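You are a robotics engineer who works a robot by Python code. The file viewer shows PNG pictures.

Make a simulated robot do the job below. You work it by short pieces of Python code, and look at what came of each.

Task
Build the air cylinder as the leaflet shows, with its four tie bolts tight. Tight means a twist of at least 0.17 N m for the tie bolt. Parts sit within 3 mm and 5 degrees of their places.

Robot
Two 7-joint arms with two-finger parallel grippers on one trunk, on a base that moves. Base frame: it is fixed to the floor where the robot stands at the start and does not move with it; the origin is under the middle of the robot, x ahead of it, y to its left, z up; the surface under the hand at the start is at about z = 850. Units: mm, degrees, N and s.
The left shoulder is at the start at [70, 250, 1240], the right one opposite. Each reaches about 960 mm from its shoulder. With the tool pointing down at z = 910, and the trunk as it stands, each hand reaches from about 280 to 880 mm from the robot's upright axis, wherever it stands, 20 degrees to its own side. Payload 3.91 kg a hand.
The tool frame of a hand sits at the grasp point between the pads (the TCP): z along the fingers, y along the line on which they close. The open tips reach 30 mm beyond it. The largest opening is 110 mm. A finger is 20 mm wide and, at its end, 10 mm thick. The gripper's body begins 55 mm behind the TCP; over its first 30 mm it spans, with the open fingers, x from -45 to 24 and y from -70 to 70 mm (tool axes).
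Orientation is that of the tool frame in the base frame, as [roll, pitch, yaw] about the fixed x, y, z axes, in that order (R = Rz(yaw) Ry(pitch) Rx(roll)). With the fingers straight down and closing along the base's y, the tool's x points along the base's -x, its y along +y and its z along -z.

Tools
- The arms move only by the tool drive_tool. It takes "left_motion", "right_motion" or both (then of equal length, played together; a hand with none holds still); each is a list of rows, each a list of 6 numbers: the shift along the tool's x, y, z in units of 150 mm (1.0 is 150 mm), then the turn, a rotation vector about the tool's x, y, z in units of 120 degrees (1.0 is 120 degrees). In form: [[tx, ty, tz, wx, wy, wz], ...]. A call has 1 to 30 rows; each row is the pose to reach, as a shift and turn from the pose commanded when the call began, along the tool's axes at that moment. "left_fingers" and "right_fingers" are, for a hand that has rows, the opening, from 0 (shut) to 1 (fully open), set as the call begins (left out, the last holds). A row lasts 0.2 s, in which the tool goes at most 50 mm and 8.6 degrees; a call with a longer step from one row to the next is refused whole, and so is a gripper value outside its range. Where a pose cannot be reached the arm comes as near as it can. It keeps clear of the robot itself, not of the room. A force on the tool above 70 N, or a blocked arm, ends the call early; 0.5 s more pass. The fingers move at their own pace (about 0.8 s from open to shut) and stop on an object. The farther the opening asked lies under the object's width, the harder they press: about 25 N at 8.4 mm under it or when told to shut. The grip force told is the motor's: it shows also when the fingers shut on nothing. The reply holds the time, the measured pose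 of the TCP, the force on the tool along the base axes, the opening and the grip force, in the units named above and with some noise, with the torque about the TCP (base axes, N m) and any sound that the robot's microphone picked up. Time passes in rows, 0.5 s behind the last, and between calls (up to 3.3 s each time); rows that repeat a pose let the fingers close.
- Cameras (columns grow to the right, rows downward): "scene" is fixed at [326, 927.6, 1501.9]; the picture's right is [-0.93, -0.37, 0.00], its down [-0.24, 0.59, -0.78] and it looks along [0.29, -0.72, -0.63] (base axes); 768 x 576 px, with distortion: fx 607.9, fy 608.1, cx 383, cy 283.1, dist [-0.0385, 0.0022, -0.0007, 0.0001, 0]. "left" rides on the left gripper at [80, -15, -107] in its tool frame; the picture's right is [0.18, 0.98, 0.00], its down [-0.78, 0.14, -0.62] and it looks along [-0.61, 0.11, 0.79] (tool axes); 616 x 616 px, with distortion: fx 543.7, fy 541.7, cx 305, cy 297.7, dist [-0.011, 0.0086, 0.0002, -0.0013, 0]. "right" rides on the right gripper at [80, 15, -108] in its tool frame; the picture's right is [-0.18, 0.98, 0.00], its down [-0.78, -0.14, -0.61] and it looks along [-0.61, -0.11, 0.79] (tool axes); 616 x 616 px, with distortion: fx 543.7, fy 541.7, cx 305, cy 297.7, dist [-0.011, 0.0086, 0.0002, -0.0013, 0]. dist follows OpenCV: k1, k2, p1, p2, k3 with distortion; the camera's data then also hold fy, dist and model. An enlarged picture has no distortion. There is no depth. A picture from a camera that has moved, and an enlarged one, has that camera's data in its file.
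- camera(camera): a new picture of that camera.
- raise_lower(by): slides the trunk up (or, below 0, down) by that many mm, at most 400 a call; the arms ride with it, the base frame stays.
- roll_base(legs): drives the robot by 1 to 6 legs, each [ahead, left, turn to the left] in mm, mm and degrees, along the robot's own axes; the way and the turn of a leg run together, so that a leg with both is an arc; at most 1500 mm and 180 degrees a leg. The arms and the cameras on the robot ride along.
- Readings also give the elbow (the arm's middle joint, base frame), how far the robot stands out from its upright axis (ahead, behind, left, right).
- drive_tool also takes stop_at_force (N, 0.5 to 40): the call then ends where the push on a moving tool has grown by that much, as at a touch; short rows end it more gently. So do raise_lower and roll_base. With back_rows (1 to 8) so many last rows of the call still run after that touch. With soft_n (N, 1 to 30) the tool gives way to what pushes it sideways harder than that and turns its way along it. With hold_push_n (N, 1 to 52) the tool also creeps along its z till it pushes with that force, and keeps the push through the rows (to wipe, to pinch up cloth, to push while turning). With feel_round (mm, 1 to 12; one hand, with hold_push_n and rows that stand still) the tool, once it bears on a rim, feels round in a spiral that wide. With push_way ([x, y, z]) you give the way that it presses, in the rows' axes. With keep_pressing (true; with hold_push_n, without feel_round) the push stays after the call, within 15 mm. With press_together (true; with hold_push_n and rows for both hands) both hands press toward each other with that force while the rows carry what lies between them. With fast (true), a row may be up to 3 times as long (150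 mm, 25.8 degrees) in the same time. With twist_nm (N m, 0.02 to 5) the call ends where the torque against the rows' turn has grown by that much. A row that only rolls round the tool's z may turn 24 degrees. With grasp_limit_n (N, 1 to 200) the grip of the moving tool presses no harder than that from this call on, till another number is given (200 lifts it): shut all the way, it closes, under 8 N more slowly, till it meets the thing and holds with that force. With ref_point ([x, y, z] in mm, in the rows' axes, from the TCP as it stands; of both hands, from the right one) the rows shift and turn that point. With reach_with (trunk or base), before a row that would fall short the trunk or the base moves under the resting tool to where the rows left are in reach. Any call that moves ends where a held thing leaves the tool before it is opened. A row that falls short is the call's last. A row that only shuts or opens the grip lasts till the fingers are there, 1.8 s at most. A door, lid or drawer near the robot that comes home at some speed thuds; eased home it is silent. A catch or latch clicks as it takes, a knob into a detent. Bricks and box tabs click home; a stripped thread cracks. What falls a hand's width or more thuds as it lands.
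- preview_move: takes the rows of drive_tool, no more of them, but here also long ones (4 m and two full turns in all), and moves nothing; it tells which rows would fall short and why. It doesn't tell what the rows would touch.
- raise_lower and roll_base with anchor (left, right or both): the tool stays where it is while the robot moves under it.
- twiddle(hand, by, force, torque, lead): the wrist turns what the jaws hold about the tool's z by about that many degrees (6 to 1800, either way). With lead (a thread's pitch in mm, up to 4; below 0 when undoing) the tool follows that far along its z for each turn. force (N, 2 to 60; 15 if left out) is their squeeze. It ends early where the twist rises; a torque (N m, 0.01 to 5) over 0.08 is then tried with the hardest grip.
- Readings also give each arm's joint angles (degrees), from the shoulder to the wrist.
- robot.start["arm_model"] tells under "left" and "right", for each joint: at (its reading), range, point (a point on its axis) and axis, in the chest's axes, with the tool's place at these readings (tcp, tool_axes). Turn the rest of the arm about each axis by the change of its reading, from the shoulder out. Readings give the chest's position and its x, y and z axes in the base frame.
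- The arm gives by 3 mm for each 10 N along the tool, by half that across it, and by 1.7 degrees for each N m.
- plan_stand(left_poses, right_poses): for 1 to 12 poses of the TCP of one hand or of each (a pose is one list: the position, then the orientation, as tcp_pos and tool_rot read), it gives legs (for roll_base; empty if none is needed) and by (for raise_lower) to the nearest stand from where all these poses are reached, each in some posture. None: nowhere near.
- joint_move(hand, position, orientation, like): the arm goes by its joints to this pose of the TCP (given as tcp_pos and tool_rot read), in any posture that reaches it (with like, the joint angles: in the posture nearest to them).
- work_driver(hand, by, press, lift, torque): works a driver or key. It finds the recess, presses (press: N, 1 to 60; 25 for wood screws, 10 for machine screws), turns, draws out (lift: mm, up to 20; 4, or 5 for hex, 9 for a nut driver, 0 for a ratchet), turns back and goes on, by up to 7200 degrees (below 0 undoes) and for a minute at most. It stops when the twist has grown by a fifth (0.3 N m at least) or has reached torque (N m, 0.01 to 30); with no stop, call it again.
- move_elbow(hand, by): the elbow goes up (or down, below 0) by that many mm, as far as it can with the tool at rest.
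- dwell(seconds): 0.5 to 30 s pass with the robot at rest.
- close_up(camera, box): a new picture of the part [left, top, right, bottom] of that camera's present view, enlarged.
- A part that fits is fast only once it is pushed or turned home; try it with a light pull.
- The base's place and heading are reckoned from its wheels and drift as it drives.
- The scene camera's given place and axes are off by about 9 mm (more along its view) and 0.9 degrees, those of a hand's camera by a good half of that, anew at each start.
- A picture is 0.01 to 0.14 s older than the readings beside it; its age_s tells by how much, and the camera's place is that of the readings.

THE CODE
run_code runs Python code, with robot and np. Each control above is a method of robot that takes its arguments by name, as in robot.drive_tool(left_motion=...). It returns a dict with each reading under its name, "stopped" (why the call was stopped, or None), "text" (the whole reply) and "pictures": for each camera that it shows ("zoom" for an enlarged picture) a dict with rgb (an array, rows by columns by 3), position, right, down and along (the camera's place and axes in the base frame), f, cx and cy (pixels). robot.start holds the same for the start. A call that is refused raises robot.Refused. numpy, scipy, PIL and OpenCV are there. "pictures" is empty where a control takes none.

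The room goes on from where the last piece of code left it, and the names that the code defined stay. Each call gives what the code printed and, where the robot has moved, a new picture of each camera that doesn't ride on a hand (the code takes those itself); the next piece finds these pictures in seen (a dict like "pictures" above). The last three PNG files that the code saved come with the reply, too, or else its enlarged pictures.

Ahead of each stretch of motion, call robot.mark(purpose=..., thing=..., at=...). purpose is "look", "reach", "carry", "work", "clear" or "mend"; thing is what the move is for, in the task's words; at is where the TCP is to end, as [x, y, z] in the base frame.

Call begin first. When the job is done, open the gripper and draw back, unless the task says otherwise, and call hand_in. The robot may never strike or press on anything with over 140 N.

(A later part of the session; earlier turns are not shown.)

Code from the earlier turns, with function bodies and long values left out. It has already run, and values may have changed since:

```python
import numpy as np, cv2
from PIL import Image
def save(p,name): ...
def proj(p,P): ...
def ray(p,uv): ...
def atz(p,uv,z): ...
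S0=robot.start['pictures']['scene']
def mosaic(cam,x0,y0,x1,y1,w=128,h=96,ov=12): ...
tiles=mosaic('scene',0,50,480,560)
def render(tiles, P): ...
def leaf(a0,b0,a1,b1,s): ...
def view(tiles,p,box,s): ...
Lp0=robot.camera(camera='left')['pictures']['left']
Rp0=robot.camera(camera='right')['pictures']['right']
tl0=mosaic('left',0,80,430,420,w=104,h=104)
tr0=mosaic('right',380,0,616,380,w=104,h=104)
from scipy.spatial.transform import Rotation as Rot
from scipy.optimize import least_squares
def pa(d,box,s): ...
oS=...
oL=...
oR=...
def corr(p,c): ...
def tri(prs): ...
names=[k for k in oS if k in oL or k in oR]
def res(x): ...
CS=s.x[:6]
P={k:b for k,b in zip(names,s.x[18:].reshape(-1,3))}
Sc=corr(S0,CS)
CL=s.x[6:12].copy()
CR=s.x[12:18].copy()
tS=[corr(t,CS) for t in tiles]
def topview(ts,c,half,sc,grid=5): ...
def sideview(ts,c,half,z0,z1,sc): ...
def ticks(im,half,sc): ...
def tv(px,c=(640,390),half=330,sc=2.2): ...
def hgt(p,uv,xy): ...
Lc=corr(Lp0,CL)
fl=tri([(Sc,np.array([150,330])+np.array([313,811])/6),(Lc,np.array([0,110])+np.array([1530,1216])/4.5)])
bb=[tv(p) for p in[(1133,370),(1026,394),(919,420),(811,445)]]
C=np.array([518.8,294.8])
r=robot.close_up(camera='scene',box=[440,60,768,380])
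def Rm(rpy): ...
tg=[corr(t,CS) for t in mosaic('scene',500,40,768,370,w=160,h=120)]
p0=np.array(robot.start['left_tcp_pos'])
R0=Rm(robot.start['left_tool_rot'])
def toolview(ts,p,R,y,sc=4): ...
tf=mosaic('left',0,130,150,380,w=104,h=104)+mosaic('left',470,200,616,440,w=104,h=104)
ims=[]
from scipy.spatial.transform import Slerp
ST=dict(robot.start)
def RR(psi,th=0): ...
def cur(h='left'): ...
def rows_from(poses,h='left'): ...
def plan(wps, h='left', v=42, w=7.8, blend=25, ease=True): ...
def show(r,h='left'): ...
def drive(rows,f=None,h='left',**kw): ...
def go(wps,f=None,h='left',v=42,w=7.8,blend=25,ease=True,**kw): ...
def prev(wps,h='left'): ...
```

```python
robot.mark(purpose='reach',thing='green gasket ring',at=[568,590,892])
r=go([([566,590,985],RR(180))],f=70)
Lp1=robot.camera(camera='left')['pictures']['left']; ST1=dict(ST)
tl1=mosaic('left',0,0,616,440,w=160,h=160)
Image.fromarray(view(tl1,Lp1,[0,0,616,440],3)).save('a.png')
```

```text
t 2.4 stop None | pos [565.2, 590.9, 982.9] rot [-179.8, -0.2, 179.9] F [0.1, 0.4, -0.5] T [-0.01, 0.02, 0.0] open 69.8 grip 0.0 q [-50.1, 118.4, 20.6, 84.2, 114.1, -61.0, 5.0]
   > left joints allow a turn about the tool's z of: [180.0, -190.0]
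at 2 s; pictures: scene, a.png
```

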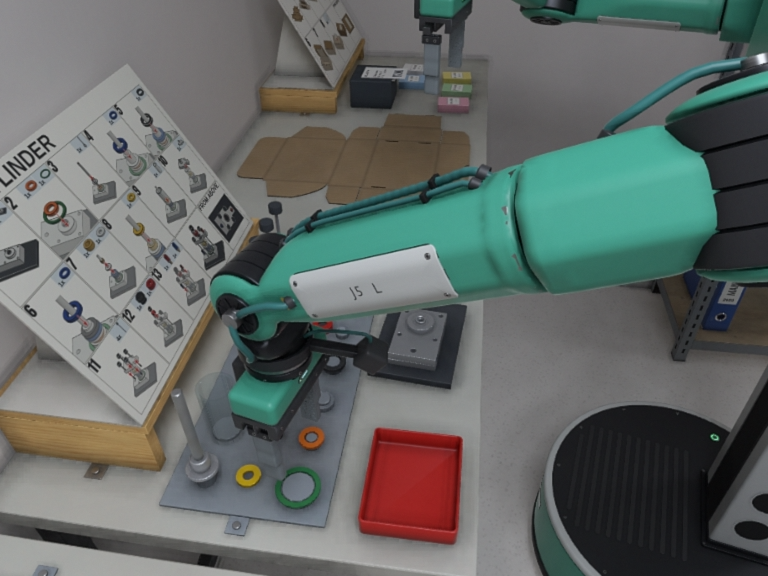

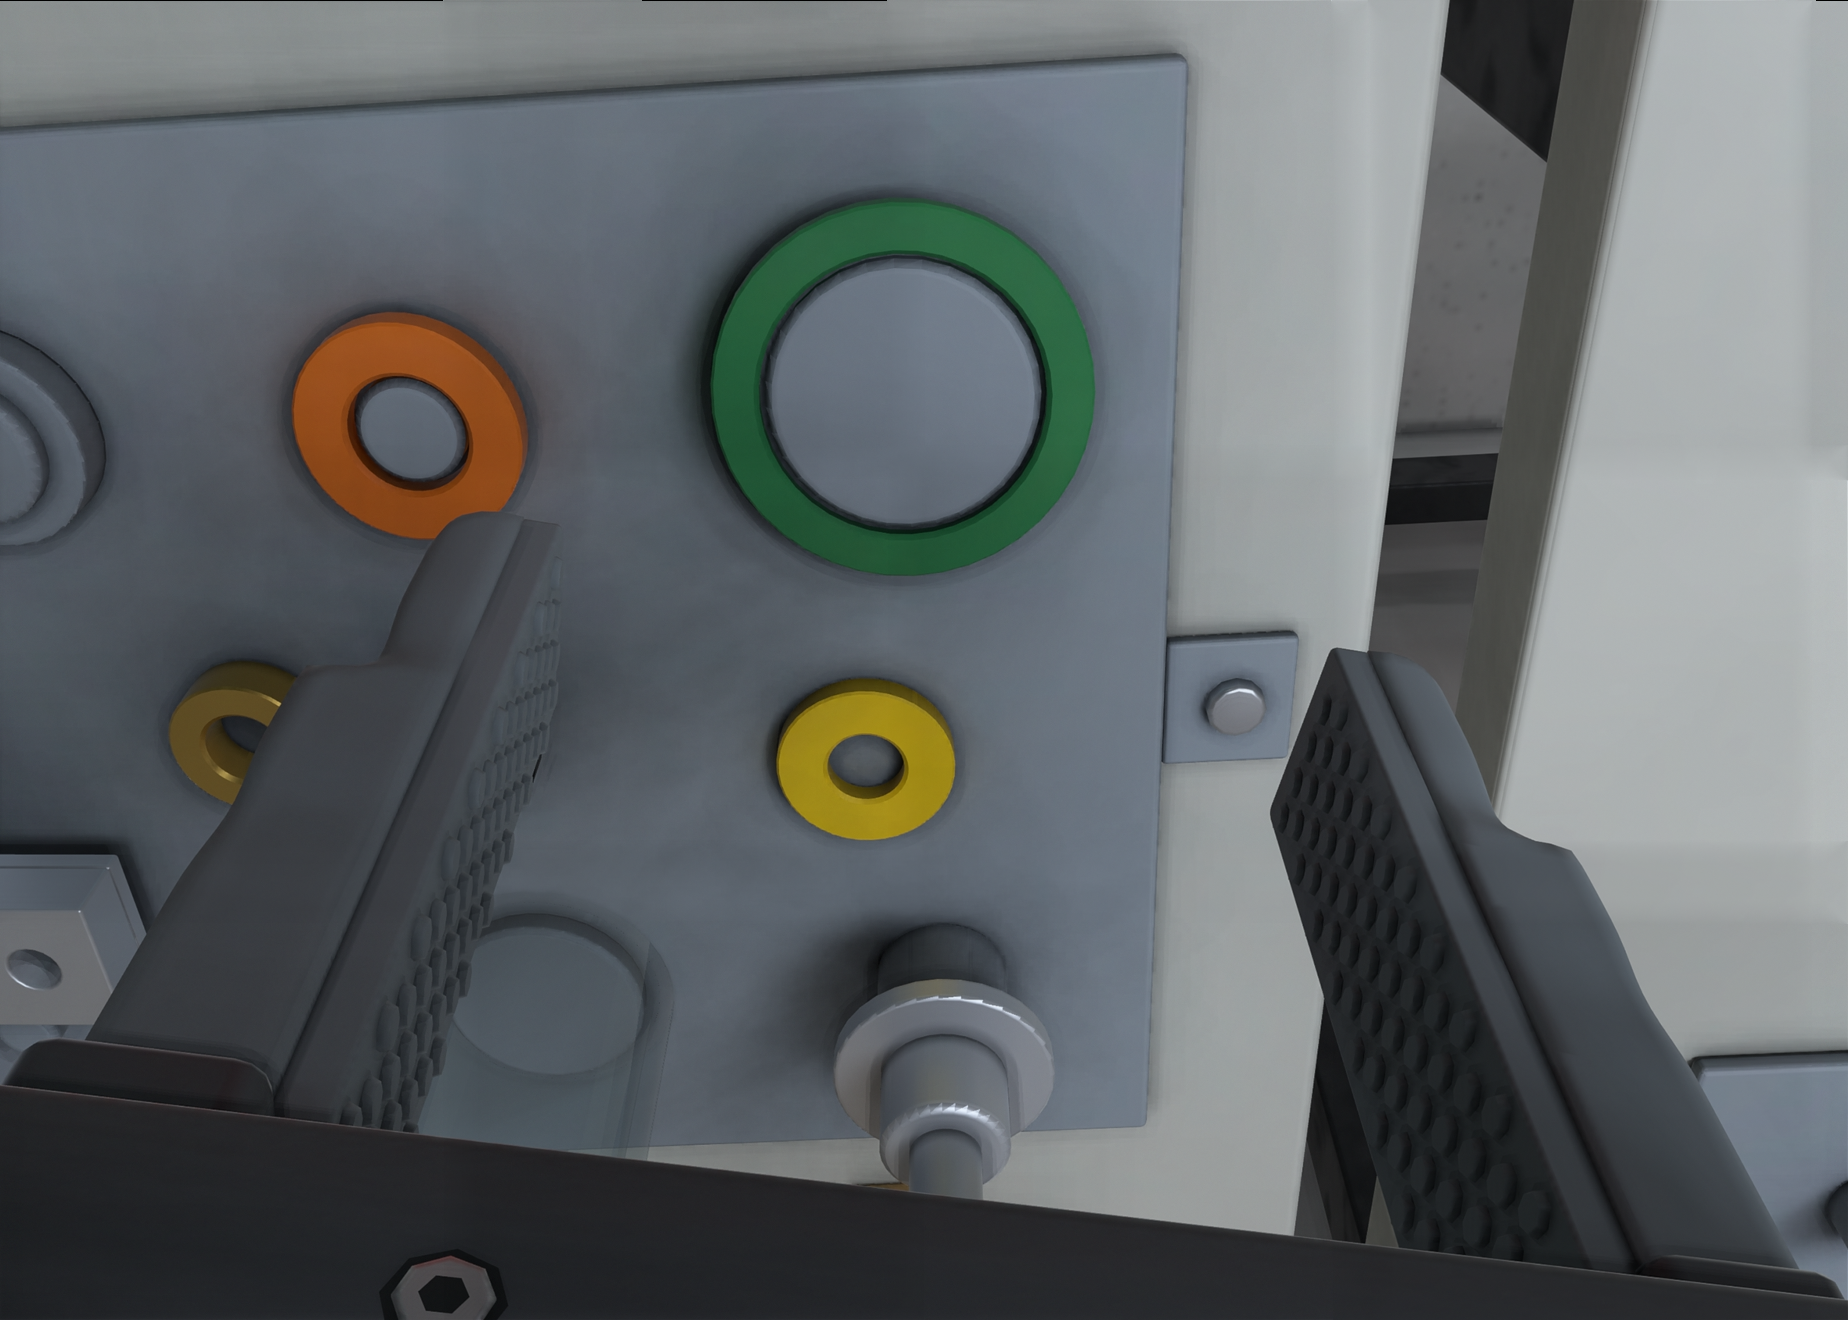

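```python
from scipy.ndimage import map_coordinates, gaussian_filter
def basis(n):
    n=np.asarray(n,float)/np.linalg.norm(n); a=np.cross(n,[0,1,0]); a/=np.linalg.norm(a); return a,np.cross(n,a),n
def rect(ts,c,half,sc,n=(0,0,1)):
    a,b,n=basis(n); t=np.arange(-half,half+1e-9,1/sc); A,B=np.meshgrid(t,t)
    # picture: right=+b' , down=+a'
    return render(ts,np.asarray(c)+A[...,None]*(b)+B[...,None]*(a)),a,b
def cfit(ts,c,r,side='all',w=1.5,n=(0,0,1),fixr=False,sc=12,draw=True,pol=0,span=80):
    # fits a circle's edge in the plane through c; side: far/near/all as seen from the camera
    half=r+w+3; im,a,b=rect(ts,c,half,sc,n); g=gaussian_filter(im.astype(float),(1.2,1.2,0))
    d=np.asarray(c)-ts[0]['position']; af=np.arctan2(d@a,d@b)
    if side=='all': an=np.linspace(0,2*np.pi,120,endpoint=False)
    elif side=='far': an=af+np.radians(np.linspace(-span,span,80))
    elif side=='near': an=af+np.pi+np.radians(np.linspace(-span,span,80))
    x=np.array([0,0,r],float)
    for ww in (w,max(w*.5,.5),.4):
        rr=np.arange(-ww,ww+.01,.04)
        U=(x[0]+np.cos(an)[:,None]*(x[2]+rr)+half)*sc; V=(x[1]+np.sin(an)[:,None]*(x[2]+rr)+half)*sc
        S=np.stack([map_coordinates(g[...,k],[V,U],order=1) for k in range(3)],-1); G=np.gradient(S,axis=1)
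        G=np.linalg.norm(G,axis=-1) if pol==0 else np.maximum(pol*G.sum(-1),0)
        k=G.argmax(1); st=G.max(1); rad=x[2]+rr[k]; E=np.stack([x[0]+np.cos(an)*rad,x[1]+np.sin(an)*rad],1)
        wt=np.clip(st/np.median(st),0,1)
        f=lambda y:np.r_[wt*(np.hypot(E[:,0]-y[0],E[:,1]-y[1])-y[2]),(y[2]-r)*(30 if fixr else 0.01)]
        x=least_squares(f,x,loss='cauchy',f_scale=.08).x
    inl=np.mean(np.abs(np.hypot(E[:,0]-x[0],E[:,1]-x[1])-x[2])<.15)
    cc=np.asarray(c)+x[0]*b+x[1]*a; im=im.copy()
    for t in np.linspace(0,2*np.pi,48,endpoint=False): cv2.circle(im,(int(round((x[0]+np.cos(t)*x[2]+half)*sc)),int(round((x[1]+np.sin(t)*x[2]+half)*sc))),max(1,int(half*sc/130)),(255,0,255),-1)
    return cc,x[2],inl,cv2.resize(im,(300,300),interpolation=cv2.INTER_AREA)
def sheet(ims,name,n=6):
    ims=list(ims)
    while len(ims)%n and len(ims)>n: ims.append(ims[0]*0)
    Image.fromarray(np.vstack([np.hstack(ims[i:i+n]) for i in range(0,len(ims),n)])).save(name)
OBS=[]  # (camera, nominal picture data, name, pixel)
def meta(p): return {k:v for k,v in p.items() if k!='rgb'}
CAL={'scene':CS,'left':CL,'right':CR}
def measure(cam,p,ts,k,r,side='all',c=None,add=True,**kw):
    tc=[corr(t,CAL[cam]) for t in ts]; c=P[k] if c is None else c
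    cc,rr,inl,im=cfit(tc,c,r,side,**kw); print(cam,k,cc,'r %.2f inl %.2f'%(rr,inl))
    cv2.putText(im,cam+' '+k,(4,16),0,.55,(255,255,0),1)
    if add: OBS.append((cam,meta(p),k,proj(corr(p,CAL[cam]),cc)))
    return im,cc
RAD=dict(green=27.5,orange=16,yellow=15,black=19,blue1=19.7,washer=19.5,brass=12,red=15.5)
ims=[]
for k in ['green','orange','yellow']:
    for cam,p,ts in (('scene',S0,tiles),('left',Lp0,tl0),('left',Lp1,tl1)):
        ims.append(measure(cam,p,ts,k,RAD[k],'far',add=False,w=2.5,span=88)[0])
sheet(ims,'a.png',3)
```

```text
scene green [570.89 589.49 863.82] r 27.28 inl 1.00
left green [571.28 590.17 863.82] r 27.26 inl 0.91
left green [570.84 589.26 863.82] r 27.55 inl 0.88
scene orange [586.68 521.73 867.47] r 16.06 inl 0.97
left orange [587.   521.57 867.47] r 15.91 inl 1.00
left orange [586.92 520.05 867.47] r 16.23 inl 0.82
scene yellow [636.81 595.15 858.51] r 14.97 inl 1.00
left yellow [637.08 595.33 858.51] r 14.96 inl 1.00
left yellow [637.59 594.59 858.51] r 15.14 inl 0.95
at 2 s; pictures: a.png
```

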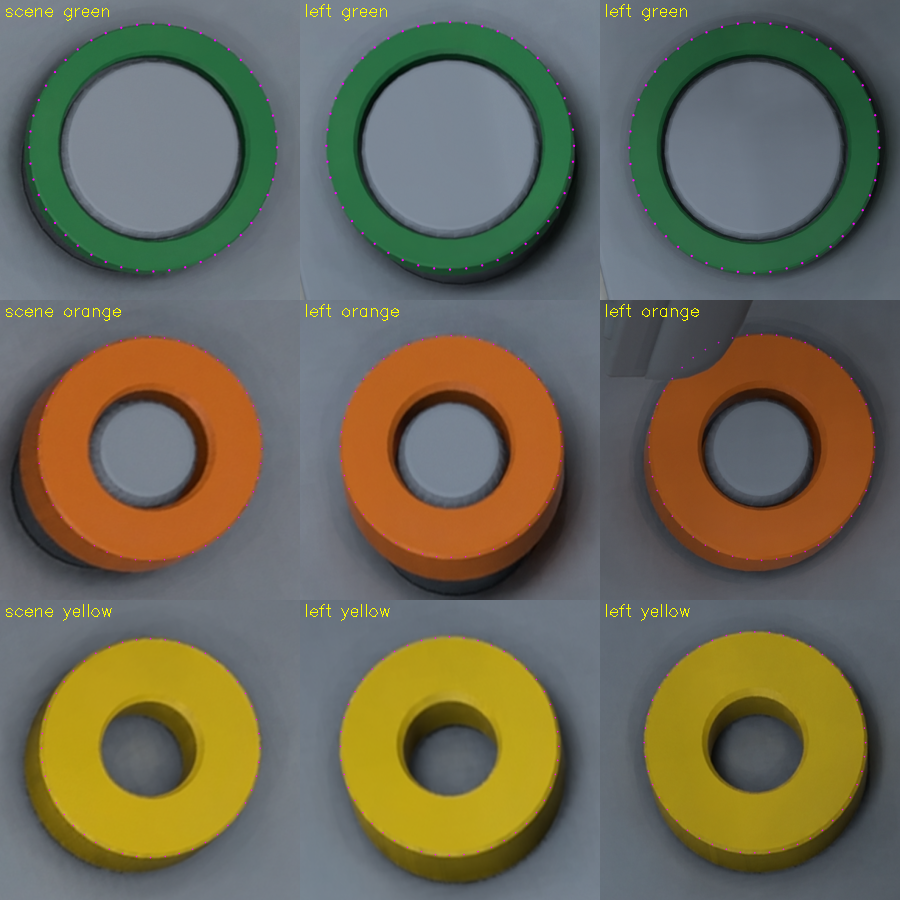

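```python
OBS=[]; ims=[]
RAD.update(green=27.3,orange=16,yellow=15)
for k in ['green','orange','yellow']:
    for cam,p,ts in (('scene',S0,tiles),('left',Lp0,tl0),('left',Lp1,tl1)): measure(cam,p,ts,k,RAD[k],'far',w=2.5,span=88)
for k in ['black','brass']:
    for cam,p,ts in (('scene',S0,tiles),('left',Lp0,tl0)): ims.append(measure(cam,p,ts,k,RAD[k],'far',w=1.5,span=88)[0])
for k in ['blue1','washer']:
    for cam,p,ts in (('scene',S0,tiles),('right',Rp0,tr0)): ims.append(measure(cam,p,ts,k,RAD[k],'far',w=1.5,span=88)[0])
for k in ['t2','t4','tport','h4']:
    for cam,p,ts in (('scene',S0,tiles),('left',Lp0,tl0)): ims.append(measure(cam,p,ts,k,4.2 if k=='tport' else 3.5,'all',w=1.2)[0])
ims.append(measure('left',Lp1,tl1,'tport',4.2,'all',w=2)[0])
for k in ['h1','h2','h3','port']:
    P[k]=atz(Sc,oS[k],P['h4'][2]); ims.append(measure('scene',S0,tiles,k,4.2 if k=='port' else 3.5,'all',w=1.2)[0])
sheet(ims,'a.png',7)
done={(o[2]) for o in OBS}
MAN=[]
for cam,p,o in (('scene',S0,oS),('left',Lp0,oL),('right',Rp0,oR),('left',Lp1,pa(dict(ms2=(1236,708),mc2=(1184,60),mc3=(1145,1125),tubeb=(548,997)),[0,0],3))):
    for k in o:
        if k in names and k not in done: MAN.append((cam,meta(p),k,o[k]))
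# pad corners: (picture, state, side, x sign, pixel)
def padzoom(ts,p,uv): 
    im=view(ts,p,[uv[0]-12,uv[1]-12,uv[0]+12,uv[1]+12],12); im=np.clip(im*1.8,0,255).astype(np.uint8); cv2.drawMarker(im,(144,144),(255,0,255),0,14,1); return im
pc=[(tl1,Lp1,(1333/3,648/3)),(tl1,Lp1,(1270/3,815/3)),(tl1,Lp1,(559/3,523/3)),(tf,Lp0,(497/4.5,110+240/4.5)),(tf,Lp0,(511/4.5,110+525/4.5)),(tf,Lp0,(513,228)),(tf,Lp0,(487,281))]
sheet([padzoom(*a) for a in pc],'b.png',7)
```

```text
scene green [570.88 589.52 863.82] r 27.29 inl 1.00
left green [571.28 590.17 863.82] r 27.26 inl 0.91
left green [570.82 589.26 863.82] r 27.57 inl 0.88
scene orange [586.68 521.73 867.47] r 16.06 inl 0.97
left orange [587.   521.57 867.47] r 15.91 inl 1.00
left orange [586.92 520.05 867.47] r 16.23 inl 0.82
scene yellow [636.81 595.15 858.51] r 14.97 inl 1.00
left yellow [637.08 595.33 858.51] r 14.96 inl 1.00
left yellow [637.59 594.59 858.51] r 15.14 inl 0.95
scene black [617.49 392.06 869.22] r 18.72 inl 1.00
left black [617.89 391.42 869.22] r 18.67 inl 1.00
scene brass [648.12 493.91 863.47] r 12.09 inl 1.00
left brass [648.34 493.39 863.47] r 12.06 inl 0.96
scene blue1 [677.69 141.67 867.62] r 19.66 inl 0.95
right blue1 [678.11 141.36 867.62] r 19.44 inl 0.90
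scene washer [650.3  256.72 866.39] r 19.17 inl 0.86
code12:23: RuntimeWarning: divide by zero encountered in divide
  wt=np.clip(st/np.median(st),0,1)
code12:23: RuntimeWarning: invalid value encountered in divide
  wt=np.clip(st/np.median(st),0,1)
Traceback (most recent call last):
  File "code13", line 9, in <module>
    for cam,p,ts in (('scene',S0,tiles),('right',Rp0,tr0)): ims.append(measure(cam,p,ts,k,RAD[k],'far',w=1.5,span=88)[0])
                                                                       ~~~~~~~^^^^^^^^^^^^^^^^^^^^^^^^^^^^^^^^^^^^^^^
  File "code12", line 39, in measure
    cc,rr,inl,im=cfit(tc,c,r,side,**kw); print(cam,k,cc,'r %.2f inl %.2f'%(rr,inl))
                 ~~~~^^^^^^^^^^^^^^^^^^
  File "code12", line 25, in cfit
    x=least_squares(f,x,loss='cauchy',f_scale=.08).x
      ~~~~~~~~~~~~~^^^^^^^^^^^^^^^^^^^^^^^^^^^^^^^
ValueError: Residuals are not finite in the initial point.
at 2 s; pictures: none, as the robot has not moved
```

```python
for k in ['t2','t4','tport','h4']:
    for cam,p,ts in (('scene',S0,tiles),('left',Lp0,tl0)): ims.append(measure(cam,p,ts,k,4.2 if k=='tport' else 3.5,'all',w=1.2)[0])
ims.append(measure('left',Lp1,tl1,'tport',4.2,'all',w=2)[0])
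for k in ['h1','h2','h3','port']:
    P[k]=atz(Sc,oS[k],P['h4'][2]); ims.append(measure('scene',S0,tiles,k,4.2 if k=='port' else 3.5,'all',w=1.2)[0])
sheet(ims,'a.png',7)
done={(o[2]) for o in OBS}
MAN=[('right',meta(Rp0),'washer',oR['washer'])]
for cam,p,o in (('scene',S0,oS),('left',Lp0,oL),('right',Rp0,oR),('left',Lp1,pa(dict(ms2=(1236,708),mc2=(1184,60),mc3=(1145,1125),tubeb=(548,997)),[0,0],3))):
    for k in o:
        if k in names and k not in done: MAN.append((cam,meta(p),k,o[k]))
def padzoom(ts,p,uv): 
    im=view(ts,p,[uv[0]-12,uv[1]-12,uv[0]+12,uv[1]+12],12)[:288,:288]; im=np.clip(im*1.8,0,255).astype(np.uint8); cv2.drawMarker(im,(144,144),(255,0,255),0,14,1); return im
pc=[(tl1,Lp1,(1333/3,648/3)),(tl1,Lp1,(1270/3,815/3)),(tl1,Lp1,(559/3,523/3)),(tf,Lp0,(497/4.5,110+240/4.5)),(tf,Lp0,(511/4.5,110+525/4.5)),(tf,Lp0,(513,228)),(tf,Lp0,(487,281))]
sheet([padzoom(*a) for a in pc],'b.png',7)
```

```text
scene t2 [678.34 376.86 878.14] r 3.75 inl 1.00
left t2 [678.91 376.26 878.14] r 3.77 inl 1.00
scene t4 [669.28 428.35 878.11] r 3.77 inl 1.00
left t4 [669.62 427.81 878.11] r 3.79 inl 1.00
scene tport [690.42 460.34 877.5 ] r 4.44 inl 1.00
left tport [690.86 460.11 877.5 ] r 4.43 inl 0.94
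scene h4 [489.12 317.23 887.79] r 3.58 inl 1.00
left h4 [489.52 316.63 887.79] r 3.64 inl 0.93
left tport [692.11 457.9  877.5 ] r 4.51 inl 0.89
scene h1 [548.18 273.17 887.79] r 3.56 inl 1.00
scene h2 [496.45 265.46 887.79] r 3.53 inl 1.00
scene h3 [540.84 324.99 887.79] r 3.57 inl 1.00
scene port [511.03 348.98 887.79] r 4.38 inl 1.00
at 2 s; pictures: none, as the robot has not moved
```

```python
sheet([padzoom(*a) for a in pc],'pads.png',7)
def toolcam(p,st):
    pt=np.array(st['left_tcp_pos']);R=Rm(st['left_tool_rot']); q=meta(p)
    q['position']=R.T@(np.array(p['position'])-pt)
    for k in('right','down','along'): q[k]=R.T@np.array(p[k])
    return q
TC=toolcam(Lp0,robot.start); print(TC); print(toolcam(Lp1,ST1))
PADS=[(69.8,1,1,pc[0][2]),(69.8,1,-1,pc[1][2]),(69.8,-1,1,pc[2][2]),(110,-1,1,pc[3][2]),(110,-1,-1,pc[4][2]),(110,1,1,pc[5][2]),(110,1,-1,pc[6][2])]
def BA(verbose=True,padw=.7):
    allo=[o+(.2,) for o in OBS]+[o+(.5,) for o in MAN]
    ks=sorted({o[2] for o in allo}); ix={k:i for i,k in enumerate(ks)}
    pk=lambda o:(o[0],tuple(np.round(o[1]['position'],1)))
    pics=sorted({pk(o) for o in allo if o[0]=='left'}); pi={k:i for i,k in enumerate(pics)}
    grp={}
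    for o in allo: grp.setdefault(pk(o),[]).append(o)
    n0=21+6*len(pics)
    def res(x):
        c={'scene':x[:6],'left':x[6:12],'right':x[12:18]}; e,hw,tz=x[18:21]; X=x[n0:].reshape(-1,3); r=[]
        for key,os_ in grp.items():
            cc=c[key[0]]+(x[21+6*pi[key]:27+6*pi[key]] if key in pi else 0)
            r.append(((proj(corr(os_[0][1],cc),X[[ix[o[2]] for o in os_]])-np.array([o[3] for o in os_]))/np.array([o[4] for o in os_])[:,None]).ravel())
        r.append(((proj(corr(TC,c['left']),np.array([[sx*hw,sy*(op/2+e),tz] for op,sy,sx,uv in PADS]))-np.array([a[3] for a in PADS]))/padw).ravel())
        r+=[c['scene']/[5,5,8,.5,.5,.5],c['left']/[3,3,3,.3,.3,.3],c['right']/[3,3,3,.3,.3,.3],[(e-.7)/.7,(hw-9.8)/.4,(tz-29.8)/.4],(x[21:n0].reshape(-1,6)/[.15,.15,.15,.03,.03,.03]).ravel()]
        z=lambda k:X[ix[k],2]
        r.append([(z(a)-z(b))/.2 for a,b in(('mc1','mc2'),('mc3','mc2'),('ms1','ms2'),('t2','t4'),('pc1','pc2'),('h1','h4'),('h2','h4'),('h3','h4'),('port','h4'))])
        r.append((X-X0).ravel()/30)
        return np.concatenate(r)
    X0=np.array([P[k] for k in ks])
    s=least_squares(res,np.r_[CAL['scene'],CAL['left'],CAL['right'],.7,9.8,29.8,np.zeros(6*len(pics)),X0.ravel()],loss='soft_l1',f_scale=2)
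    CAL.update(scene=s.x[:6],left=s.x[6:12],right=s.x[12:18])
    cov=np.linalg.inv(s.jac.T@s.jac); sd=np.sqrt(np.diag(cov))
    print(s.x[:18].reshape(3,6),'\nsd left',sd[6:12],'pad',s.x[18:21],'rms',np.sqrt(np.mean(s.fun**2)),'max',np.abs(s.fun).max()); print('cam in tool',corr(TC,CAL['left'])['position'])
    for k,b,d in zip(ks,s.x[n0:].reshape(-1,3),sd[n0:].reshape(-1,3)):
        P[k]=b
        if verbose is True or k in verbose: print(k,b,d)
    return s
s=BA()
```

```text
{'position': array([  82.16,  -15.03, -106.43]), 'right': array([ 0.18,  0.98, -0.  ]), 'down': array([-0.78,  0.14, -0.62]), 'along': array([-0.61,  0.11,  0.79]), 'f': 543.7, 'cx': 305.0, 'cy': 297.7, 'fy': 541.7, 'dist': array([-0.01,  0.01,  0.  , -0.  ,  0.  ]), 'model': 'radial', 'age_s': 0.034}
{'position': array([  81.95,  -15.82, -108.16]), 'right': array([ 0.18,  0.98, -0.  ]), 'down': array([-0.77,  0.14, -0.62]), 'along': array([-0.61,  0.11,  0.79]), 'f': 543.7, 'cx': 305.0, 'cy': 297.7, 'fy': 541.7, 'dist': array([-0.01,  0.01,  0.  , -0.  ,  0.  ]), 'model': 'radial', 'age_s': 0.019}
[[-0.97 -3.27  2.35 -0.    0.14  0.6 ]
 [-2.14  2.16  3.9  -0.05 -0.12  0.21]
 [-0.01 -1.4   0.92  0.12 -0.05  0.1 ]] 
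sd left [0.24 0.35 1.12 0.07 0.07 0.09] pad [ 1.08  9.76 29.77] rms 0.31796221236364836 max 1.397275902809757
cam in tool [  77.74  -16.4  -104.68]
black [619.2  390.18 869.87] [0.91 0.49 1.4 ]
blue1 [678.02 141.52 868.54] [1.26 1.95 1.46]
blue2 [672.38 202.43 863.51] [1.28 1.93 1.68]
brass [650.2  491.29 864.  ] [0.83 0.41 1.31]
cap [639.41 525.86 873.89] [1.12 0.59 1.64]
epeg [603.66 456.1  866.11] [1.13 0.65 1.72]
fpeg [703.94 326.23 859.49] [1.69 1.05 2.07]
green [573.   587.47 865.71] [0.66 0.3  1.24]
h1 [549.43 272.91 888.94] [1.12 1.14 1.81]
h2 [497.95 265.44 888.94] [1.09 1.1  1.81]
h3 [542.34 324.38 888.94] [1.04 1.05 1.81]
h4 [490.89 316.83 888.94] [1.   0.76 1.8 ]
mc1 [646.33 100.93 853.75] [1.29 2.05 1.35]
mc2 [525.31 616.76 853.75] [0.65 0.38 1.34]
mc3 [719.74 663.36 853.79] [1.07 0.53 1.34]
ms1 [747.18 111.08 854.28] [1.5  2.09 1.43]
ms2 [619.72 652.26 854.29] [0.85 0.47 1.42]
orange [588.82 519.47 868.49] [0.69 0.33 1.25]
pc1 [566.55 386.58 866.72] [1.16 0.73 1.78]
pc2 [449.65 369.79 866.73] [0.94 0.72 1.78]
port [512.78 348.3  888.94] [0.99 1.   1.81]
red [668.49 322.54 866.98] [1.6  1.05 2.07]
rfit [744.38 157.1  888.43] [1.49 1.97 1.69]
speg [718.42 266.48 858.42] [1.36 1.88 1.77]
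t2 [679.77 374.86 878.73] [0.95 0.51 1.34]
t3 [722.35 434.79 878.08] [1.44 0.76 1.78]
t4 [670.88 426.07 878.72] [0.89 0.45 1.33]
tboss [700.84 405.15 894.54] [1.41 0.79 1.75]
tport [691.87 458.05 878.45] [0.86 0.45 1.25]
tubeb [702.17 541.46 857.93] [1.29 0.47 1.66]
washer [650.66 256.67 868.03] [1.15 1.85 1.54]
yellow [638.97 592.52 859.77] [0.79 0.33 1.3 ]
at 2 s; pictures: none, as the robot has not moved
```

```python
r=robot.camera(camera='left'); print(r.keys()); p=r['pictures']['left']; print(p['position'],Lp1['position'])
p=robot.camera(camera='right')['pictures']['right']; print(p['position'],Rp0['position'],robot.start['right_tcp_pos'],ST['right_tcp_pos'],ST['right_tool_rot'])
np.set_printoptions(precision=4)
for pp,st,h in((Rp0,robot.start,'right'),(p,ST,'right'),(Lp0,robot.start,'left'),(Lp1,ST,'left')):
    R=Rm(st[h+'_tool_rot']); print(R.T@(pp['position']-np.array(st[h+'_tcp_pos'])),R.T@pp['right'],R.T@pp['along'])
np.set_printoptions(precision=2)
print(ST['text'])
```

```text
dict_keys(['stopped', 'text', 'taken', 'pictures'])
[ 483.6  575.6 1091.4] [ 483.6  575.6 1091.4]
[ 496.4   53.  1295.3] [ 496.9   52.7 1295.1] [578.1, 37.7, 1186.0] [576.1, 37.5, 1186.6] [-179.9, -0.1, 179.9]
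[  81.2261   14.6678 -109.1258] [-0.1768  0.9843 -0.0014] [-0.6069 -0.1079  0.7874]
[  79.9165   15.1714 -108.5873] [-0.177   0.9842 -0.0004] [-0.6079 -0.109   0.7865]
[  82.1601  -15.0289 -106.4307] [ 0.1796  0.9837 -0.0008] [-0.6056  0.1111  0.788 ]
[  81.9514  -15.82   -108.16  ] [ 0.1803  0.9836 -0.0023] [-0.6058  0.1128  0.7876]
time: 2.4
left_tcp_pos: [565.2, 590.9, 982.9]
left_tool_rot: [-179.8, -0.2, 179.9]
left_wrist_force: [0.1, 0.4, -0.5]
left_torque: [-0.01, 0.02, 0.0]
left_opening: 69.8
left_grasp_force: 0.0
left_joint angles: [-50.1, 118.4, 20.6, 84.2, 114.1, -61.0, 5.0]
left_elbow: [231.2, 599.4, 1349.5]
right_tcp_pos: [576.1, 37.5, 1186.6]
right_tool_rot: [-179.9, -0.1, 179.9]
right_wrist_force: [0.6, -0.3, -0.2]
right_torque: [0.01, -0.01, -0.03]
right_opening: 109.9
right_grasp_force: 0.0
right_joint angles: [86.3, 7.4, -63.5, 85.3, 83.5, -115.5, 75.6]
right_elbow: [469.6, -283.0, 1221.2]
left joints allow a turn about the tool's z of: [180.0, -190.0]
trunk travel left (down, up): [-675.0, 265.0]
robot x, y, heading: [0.1, 0.6, -0.0]
stands out: [625.0, 290.0, 676.0, 358.0]
chest position: [4.4, 1.5, 1237.6]
chest axes: [[1.0, 0.0, -0.004], [0.0, 1.0, -0.0021], [0.004, 0.0021, 1.0]]
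at 2 s; pictures: none, as the robot has not moved
```

```python
def cR(p):
    R=np.stack([p['right'],p['down'],p['along']],1); U,_,Vt=np.linalg.svd(R); return U@Vt
SAMP=[(meta(Lp0),dict(robot.start)),(meta(Lp1),dict(ST))]
def setTC():
    Rm_=Rot.from_matrix([Rm(st['left_tool_rot']).T@cR(p) for p,st in SAMP]).mean().as_matrix()
    TC['right'],TC['down'],TC['along']=Rm_.T; TC['position']=np.array([80.2,-14.8,-107.3])
setTC()
LP=Lp1
def pose_of(p):
    R=cR(p)@cR(TC).T; return np.array(p['position'])-R@TC['position'],R
def sync(log=True):
    global LP
    LP=robot.camera(camera='left')['pictures']['left']
    if log: SAMP.append((meta(LP),dict(ST)))
    p,R=pose_of(LP); e=Rot.from_matrix(R).as_euler('xyz',degrees=True); print('   true pose',p,e)
def cur(h='left'):
    return pose_of(LP) if h=='left' else (np.array(ST[h+'_tcp_pos'],float),Rm(ST[h+'_tool_rot']))
def drive(rows,f=None,h='left',**kw):
    a={h+'_motion':rows}
    if f is not None: a[h+'_fingers']=float(np.clip(f/110,0,1))
    r=robot.drive_tool(**a,**kw); ST.update(r); show(r,h); sync(); return r
def show(r,h='left'):
    print('t',r['time'],'stop',r['stopped'],'| pos',r[h+'_tcp_pos'],'F',r[h+'_wrist_force'],'T',r[h+'_torque'],'open',r[h+'_opening'],'grip',r[h+'_grasp_force'],'q',r[h+'_joint angles'])
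    known=('time','left_','right_','trunk travel','robot x','stands out','chest','left joints allow','right joints allow')
    for l in r['text'].split('\n'):
        if not l.startswith(known): print('   >',l)
s=BA(['green','orange','h1','h2','h3','h4','mc2','mc1','yellow']); print(cur())
```

```text
[[ 0.62 -2.58  2.4  -0.01  0.16  0.58]
 [-2.15  0.03  3.41 -0.05 -0.12  0.19]
 [-0.53 -2.58  0.59  0.21 -0.09  0.07]] 
sd left [0.24 0.35 1.12 0.07 0.07 0.09] pad [ 1.06  9.76 29.73] rms 0.31747034868597995 max 1.4887178080911667
cam in tool [  77.72  -16.53 -104.63]
green [571.07 587.09 864.79] [0.66 0.3  1.24]
h1 [547.46 272.61 888.23] [1.12 1.14 1.8 ]
h2 [495.99 265.1  888.23] [1.09 1.1  1.8 ]
h3 [540.37 324.07 888.23] [1.04 1.05 1.8 ]
h4 [488.91 316.51 888.23] [1.   0.76 1.79]
mc1 [644.45 100.44 852.82] [1.29 2.06 1.35]
mc2 [523.38 616.37 852.81] [0.65 0.38 1.34]
orange [586.9  519.1  867.59] [0.69 0.33 1.25]
yellow [637.06 592.15 858.82] [0.79 0.33 1.3 ]
(array([563.46, 590.  , 983.8 ]), array([[-1.,  0., -0.],
       [ 0.,  1., -0.],
       [ 0., -0., -1.]]))
at 2 s; pictures: none, as the robot has not moved
```

```python
def shot(c,r,cam='left',p=None):
    # sharp picture(s) round the point c, of radius r mm
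    p=p or (LP if cam=='left' else S0); q=corr(p,CAL[cam]); uv=proj(q,c); W,H=(616,616) if cam!='scene' else (768,576)
    h=max(r*p['f']/np.linalg.norm(np.asarray(c)-q['position'])*1.25,52 if cam!='scene' else 48); hw=h*W/H
    x0=int(np.clip(uv[0]-hw,0,max(W-2*hw,0))); y0=int(np.clip(uv[1]-h,0,max(H-2*h,0)))
    return [robot.close_up(camera=cam,box=[x0,y0,min(int(x0+2*hw),W),min(int(y0+2*h),H)])['pictures']['zoom']]
def look(k,r=None,side='far',c=None,add=True,cam='left',**kw):
    r=RAD[k] if r is None else r; c=P[k] if c is None else np.asarray(c,float)
    return measure(cam,LP if cam=='left' else S0,shot(c,r+6,cam),k,r,side,c=c,add=add,**kw)
def intool(c):
    p,R=cur(); return R.T@(np.asarray(c)-p)
def snap(name='h.png',box=(0,0,616,460),s=2):
    z=robot.close_up(camera='left',box=list(box))['pictures']['zoom']; save(z,name); return z
g=P['green']
robot.mark(purpose='reach',thing='green gasket ring',at=[g[0],g[1],890])
go([([g[0],g[1],935],RR(180)),([g[0],g[1],890],RR(180))],v=30)
a,c=look('green',w=2); b,_=look('yellow',w=2); print(intool(c)); sheet([a,b],'a.png'); snap()
s=BA(['green','orange','h4','mc2'])
```

```text
t 4.7 stop None | pos [570.8, 586.9, 894.3] F [0.1, 0.3, 0.1] T [0.0, 0.0, -0.02] open 69.8 grip 0.0 q [-64.5, 122.4, 22.2, 79.5, 117.3, -49.3, 3.6]
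   true pose [571.45 587.68 893.91] [-179.98    0.3  -179.98]
left green [571.94 587.72 864.79] r 27.21 inl 0.88
left yellow [638.41 592.91 858.82] r 15.08 inl 0.62
[-0.35  0.05 29.13]
[[ 1.41 -2.74  3.28 -0.03  0.08  0.64]
 [-2.35 -0.26  3.33 -0.15 -0.06  0.22]
 [ 0.49 -2.6   0.5   0.22 -0.01  0.09]] 
sd left [0.19 0.33 1.13 0.06 0.06 0.09] pad [ 1.07  9.77 29.73] rms 0.3588916516556977 max 1.5174006222127496
cam in tool [  77.96  -16.78 -104.51]
green [571.15 587.39 865.71] [0.67 0.21 1.19]
h4 [489.27 316.96 888.29] [0.99 0.74 1.78]
mc2 [523.59 616.58 853.79] [0.65 0.32 1.29]
orange [586.97 519.57 868.38] [0.68 0.26 1.2 ]
at 5 s; pictures: scene, a.png, h.png
```

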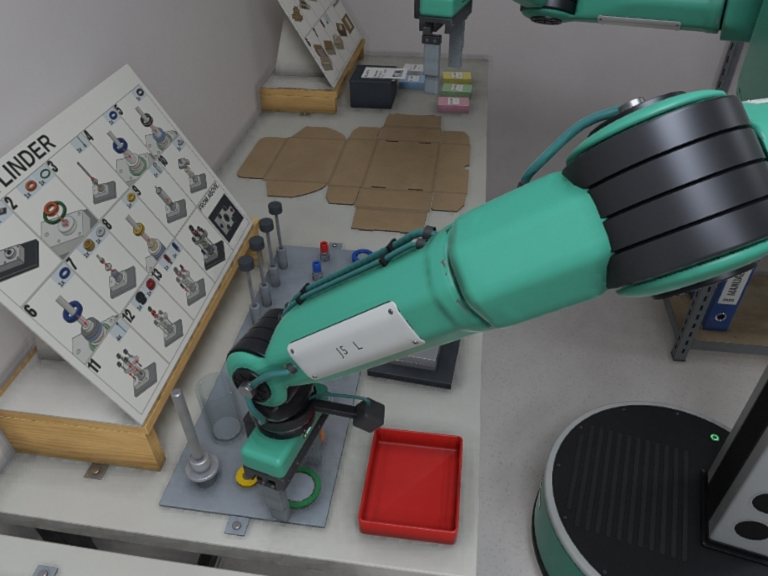

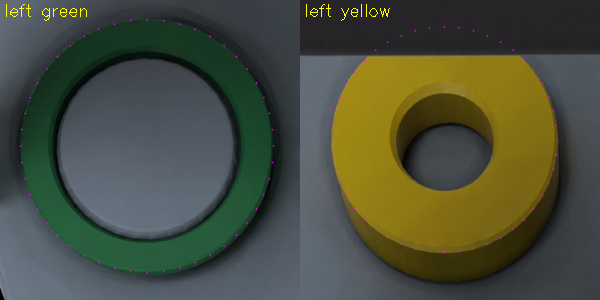

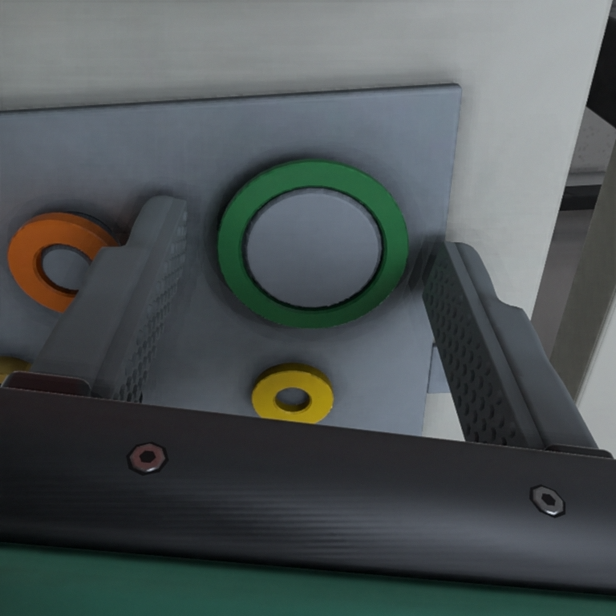

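```python
print(ST['chest position'],ST['trunk travel left (down, up)'])
g=P['green']
go([([g[0],g[1],890.3],RR(180))])
print(ST['chest position'],ST['trunk travel left (down, up)'])
a,c=look('green',w=2); print(intool(c))
```

```text
[5.4, 3.1, 1239.3] [-675.0, 265.0]
t 5.5 stop None | pos [571.7, 586.9, 889.1] F [0.3, 0.0, -1.0] T [0.01, 0.03, 0.01] open 69.8 grip 0.0 q [-64.9, 122.4, 22.2, 79.5, 117.3, -49.0, 3.7]
   true pose [570.33 585.88 890.61] [-179.92    0.17  179.94]
[5.4, 3.3, 1239.3] [-675.0, 265.0]
left green [571.53 586.05 865.71] r 27.03 inl 0.81
[-1.13  0.2  24.91]
at 5 s; pictures: scene, 121_zoom.png
```

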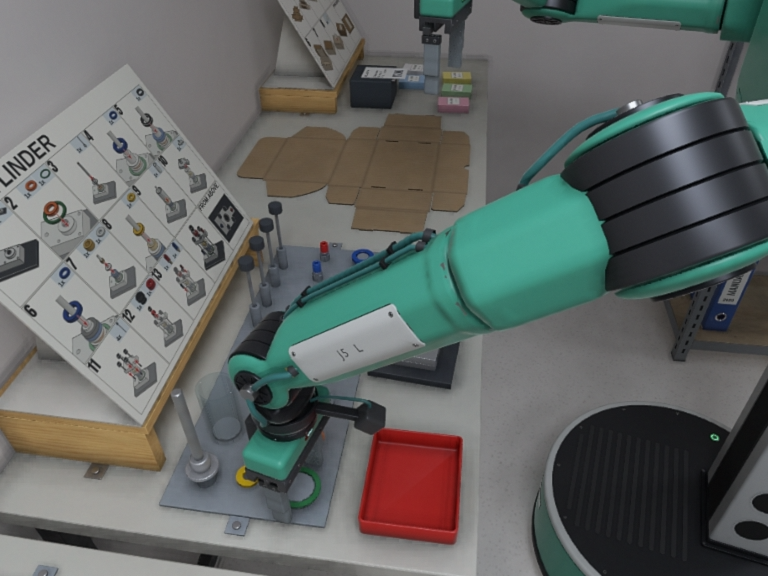

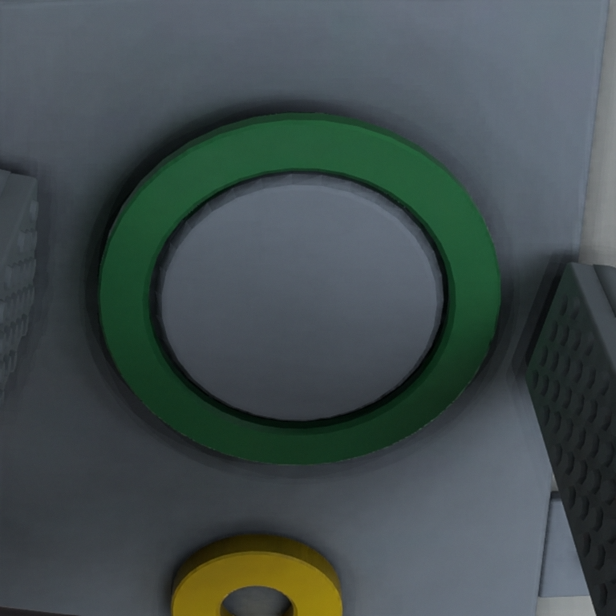

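```python
import inspect
def setpose(q,p,R):
    Rc_=R@cR(TC); q['position']=p+R@TC['position']; q['right'],q['down'],q['along']=Rc_.T; return q
def sync(log=True):
    global LP
    LP=robot.camera(camera='left')['pictures']['left']
    SAMP.append((meta(LP),dict(ST))); p,R=pose_of(LP)
    p2=np.array(ST['left_tcp_pos']);R2=Rm(ST['left_tool_rot'])
    pf=(p+p2)/2; Rf=Rot.from_matrix([R,R2]).mean().as_matrix(); setpose(LP,pf,Rf)
    print('   pose',pf,Rot.from_matrix(Rf).as_euler('xyz',degrees=True),'cam-reading',p-p2)
def shot(c,r,cam='left',p=None):
    p=p or (LP if cam=='left' else S0); q=corr(p,CAL[cam]); uv=proj(q,c); W,H=(616,616) if cam!='scene' else (768,576)
    h=max(r*p['f']/np.linalg.norm(np.asarray(c)-q['position'])*1.25,52 if cam!='scene' else 48); hw=h*W/H
    x0=int(np.clip(uv[0]-hw,0,max(W-2*hw,0))); y0=int(np.clip(uv[1]-h,0,max(H-2*h,0)))
    z=robot.close_up(camera=cam,box=[x0,y0,min(int(x0+2*hw),W),min(int(y0+2*h),H)])['pictures']['zoom']
    if cam=='left':
        for k in('position','right','down','along'): z[k]=LP[k]
    return [z]
def BA(verbose=True,padw=.7):
    allo=[o+(.25,) for o in OBS]+[o+(.5,) for o in MAN]
    ks=sorted({o[2] for o in allo}); ix={k:i for i,k in enumerate(ks)}
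    pk=lambda o:(o[0],tuple(np.round(o[1]['position'],1)))
    pics=sorted({pk(o) for o in allo if o[0]=='left'}); pi={k:i for i,k in enumerate(pics)}
    grp={}
    for o in allo: grp.setdefault(pk(o),[]).append(o)
    n0=21+6*len(pics)
    def res(x):
        c={'scene':x[:6],'left':x[6:12],'right':x[12:18]}; e,hw,tz=x[18:21]; X=x[n0:].reshape(-1,3); r=[]
        for key,os_ in grp.items():
            cc=c[key[0]]+(x[21+6*pi[key]:27+6*pi[key]] if key in pi else 0)
            r.append(((proj(corr(os_[0][1],cc),X[[ix[o[2]] for o in os_]])-np.array([o[3] for o in os_]))/np.array([o[4] for o in os_])[:,None]).ravel())
        r.append(((proj(corr(TC,c['left']),np.array([[sx*hw,sy*(op/2+e),tz] for op,sy,sx,uv in PADS]))-np.array([a[3] for a in PADS]))/padw).ravel())
        r+=[c['scene']/[5,5,8,.5,.5,.5],c['left']/[3,3,3,.3,.3,.3],c['right']/[3,3,3,.3,.3,.3],[(e-.7)/.7,(hw-9.8)/.4,(tz-29.8)/.4],(x[21:n0].reshape(-1,6)/[.8,.8,.8,.08,.08,.08]).ravel()]
        z=lambda k:X[ix[k],2]
        r.append([(z(a)-z(b))/.2 for a,b in(('mc1','mc2'),('mc3','mc2'),('ms1','ms2'),('t2','t4'),('pc1','pc2'),('h1','h4'),('h2','h4'),('h3','h4'),('port','h4'))])
        r.append((X-X0).ravel()/30)
        return np.concatenate(r)
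    X0=np.array([P[k] for k in ks])
    s=least_squares(res,np.r_[CAL['scene'],CAL['left'],CAL['right'],.7,9.8,29.8,np.zeros(6*len(pics)),X0.ravel()],loss='soft_l1',f_scale=2)
    CAL.update(scene=s.x[:6],left=s.x[6:12],right=s.x[12:18])
    cov=np.linalg.inv(s.jac.T@s.jac); sd=np.sqrt(np.diag(cov))
    print('left',s.x[6:12],'sd',sd[6:12],'pad',s.x[18:21],'rms %.2f max %.2f'%(np.sqrt(np.mean(s.fun**2)),np.abs(s.fun).max()),'cam in tool',corr(TC,CAL['left'])['position'])
    for k,b,d in zip(ks,s.x[n0:].reshape(-1,3),sd[n0:].reshape(-1,3)):
        P[k]=b
        if verbose is True or k in verbose: print(k,b,d)
    return s
s=BA(['green','orange','h4','mc2'])
def held(r,c_tool,n=(0,0,1),side='far',w=2,**kw):
    # centre of a circle of known radius in the tool frame, from its apparent size
    p,R=cur(); c=p+R@np.asarray(c_tool,float); ts=[corr(t,CAL['left']) for t in shot(c,r+8)]; o=ts[0]['position']
    for i in range(2):
        cc,rr,inl,im=cfit(ts,c,r,side,w=w if i==0 else .8,n=n,**kw); c=o+(cc-o)*r/rr
    t=R.T@(c-p); print('in tool',t,'world',c,'inl %.2f'%inl); return t,im
robot.mark(purpose='reach',thing='green gasket ring',at=[571,587,889])
drive([[-.5/150,0,1.3/150,0,0,0]]*2,f=0,grasp_limit_n=15)
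t,a=held(27.27,[0,0,25],span=60)
```

```text
left [-1.84  0.    3.37 -0.06 -0.23  0.19] sd [0.44 0.5  1.11 0.14 0.14 0.09] pad [ 1.06  9.76 29.73] rms 0.31 max 1.35 cam in tool [  77.82  -16.23 -104.64]
green [571.29 586.83 865.44] [0.94 0.54 1.51]
h4 [489.14 316.44 888.84] [1.2  1.17 2.21]
mc2 [523.68 616.1  853.43] [0.85 0.61 1.53]
orange [587.08 518.91 868.32] [0.97 0.55 1.53]
t 6.4 stop None | pos [570.8, 585.8, 887.9] F [-0.2, 0.1, 0.9] T [0.04, -0.03, -0.02] open 52.6 grip 14.3 q [-65.3, 122.8, 22.3, 79.2, 117.4, -49.2, 3.7]
   pose [570.61 586.08 888.18] [ 179.79   -0.07 -179.93] cam-reading [-0.37  0.55  0.56]
in tool [ 0.05 -0.57 22.59] world [570.53 585.59 865.59] inl 0.86
at 6 s; pictures: scene, 125_zoom.png
```

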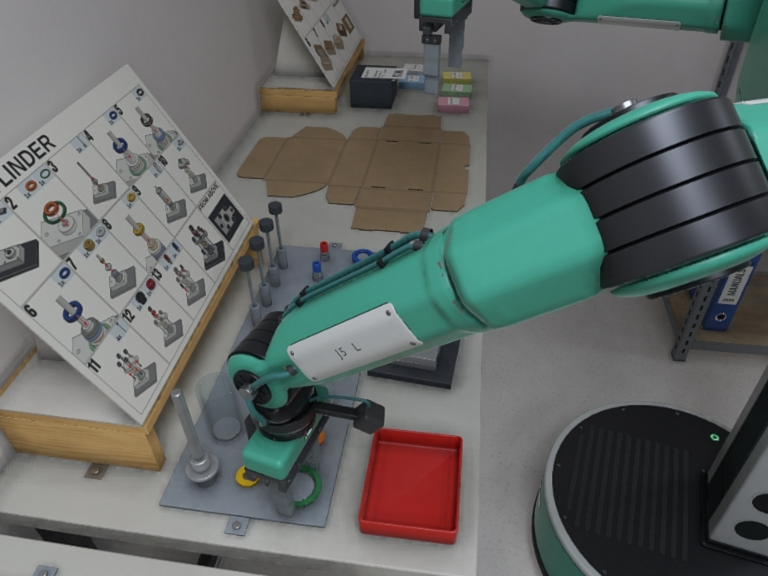

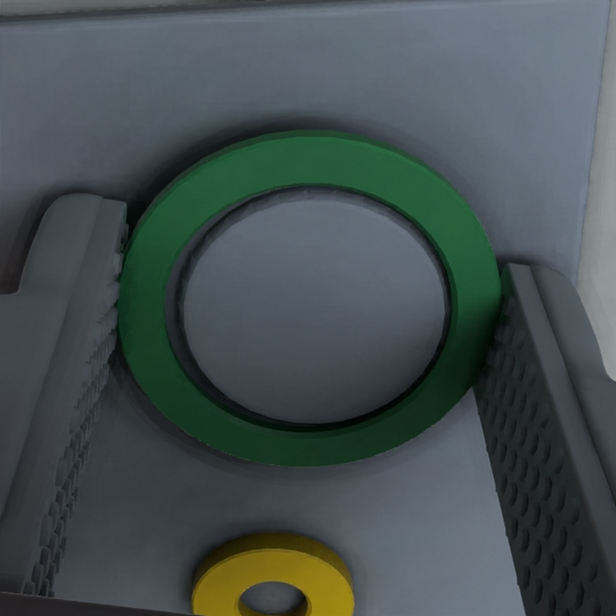

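```python
C=np.mean([P[k] for k in('h1','h2','h3','h4')],0); print(C)
p,R=cur()
robot.mark(purpose='carry',thing='green gasket ring',at=[C[0],C[1],918])
go([(p+[0,0,45],RR(180)),([C[0]+5,C[1]+60,960],RR(180)),([C[0],C[1]+.5,946],RR(180))],blend=20)
t,a=held(27.27,[0,0,22.6],span=60); snap()
```

```text
[518.4  294.48 888.84]
t 9.6 stop None | pos [520.4, 295.8, 943.0] F [-0.3, 0.6, -0.4] T [0.01, -0.02, 0.01] open 52.6 grip 13.6 q [-57.4, 140.1, 27.7, 113.0, 102.0, -45.5, 54.4]
   pose [519.59 296.27 943.25] [-179.94   -0.11  179.99] cam-reading [-1.62  0.94  0.5 ]
in tool [-1.17 -0.31 24.01] world [520.71 295.93 919.23] inl 0.95
at 10 s; pictures: scene, h.png
```

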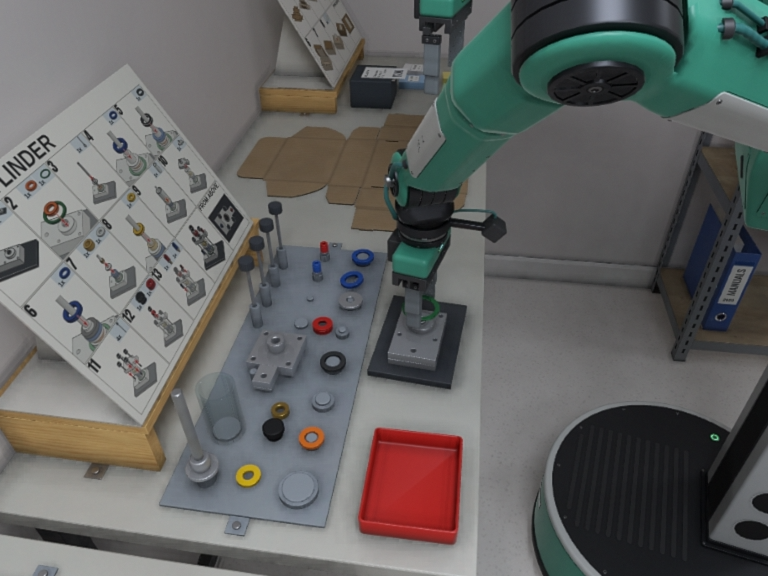

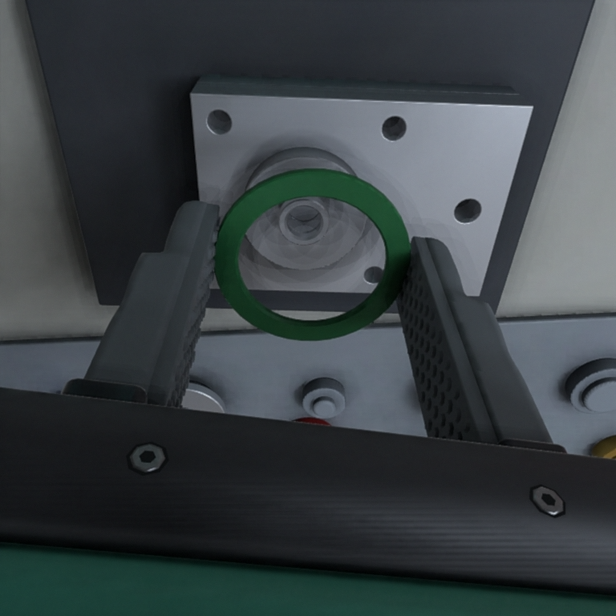

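```python
BM=dict(h1=(26,-26),h2=(-26,-26),h3=(26,26),h4=(-26,26),port=(0,54))
BYAW=np.degrees(np.arctan2(*(P['h1']-P['h2']+P['h3']-P['h4'])[[1,0]])); print(BYAW)
def bpt(k,c=None,yaw=None):
    c=C if c is None else c; yaw=BYAW if yaw is None else yaw
    return c+Rm([0,0,yaw])@np.r_[BM[k],0]
def findbase(ks,add=True,c0=None,w=2.2):
    ims=[];uv=[];q=corr(LP,CAL['left'])
    for k in ks:
        im,cc=look(k,4.4 if k=='port' else 3.57,'all',c=bpt(k,c0),w=w,fixr=True,add=add); ims.append(im); uv.append(proj(q,cc))
    f=lambda x:np.r_[(proj(q,np.array([bpt(k,x[:3],x[3]) for k in ks]))-np.array(uv)).ravel()/.15,(x[2]-C[2])/1.,(x[3]-BYAW)/.15]
    s=least_squares(f,np.r_[C,BYAW]); print('base seen at',s.x,'res',s.fun*.15); return s.x[:3],ims
cb,ims=findbase(['h2','h4','h3','port'])
t,a=held(27.27,[-1,0,24],span=75); ims.append(a)
p,R=cur()
a,cc=look('boss',7.9,'all',c=cb+[0,0,12],add=False); ims.append(a)
a,cc=look('bigboss',19.8,'far',c=cb+[0,0,8],add=False); ims.append(a)
a,cc=look('ringID',20.6,'near',c=p+R@t,add=False,w=1.2); ims.append(a)
sheet(ims,'a.png',4)
```

```text
8.261774738167592
left h2 [496.16 264.91 888.84] r 3.57 inl 0.97
left h4 [489.05 315.13 888.84] r 3.61 inl 1.00
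left h3 [539.15 322.11 888.84] r 3.57 inl 0.78
left port [510.27 345.62 888.84] r 4.38 inl 1.00
base seen at [519.67 293.9  884.62   8.06] res [ 0.03 -0.05 -0.18 -0.09  0.14  0.13  0.03  0.06 -0.63 -0.2 ]
in tool [-1.09 -0.32 23.94] world [520.63 295.92 919.31] inl 0.91
left boss [519.36 293.77 896.62] r 7.95 inl 0.79
left bigboss [519.33 293.73 892.62] r 19.75 inl 0.90
left ringID [520.45 296.39 919.31] r 20.56 inl 0.95
at 10 s; pictures: a.png
```

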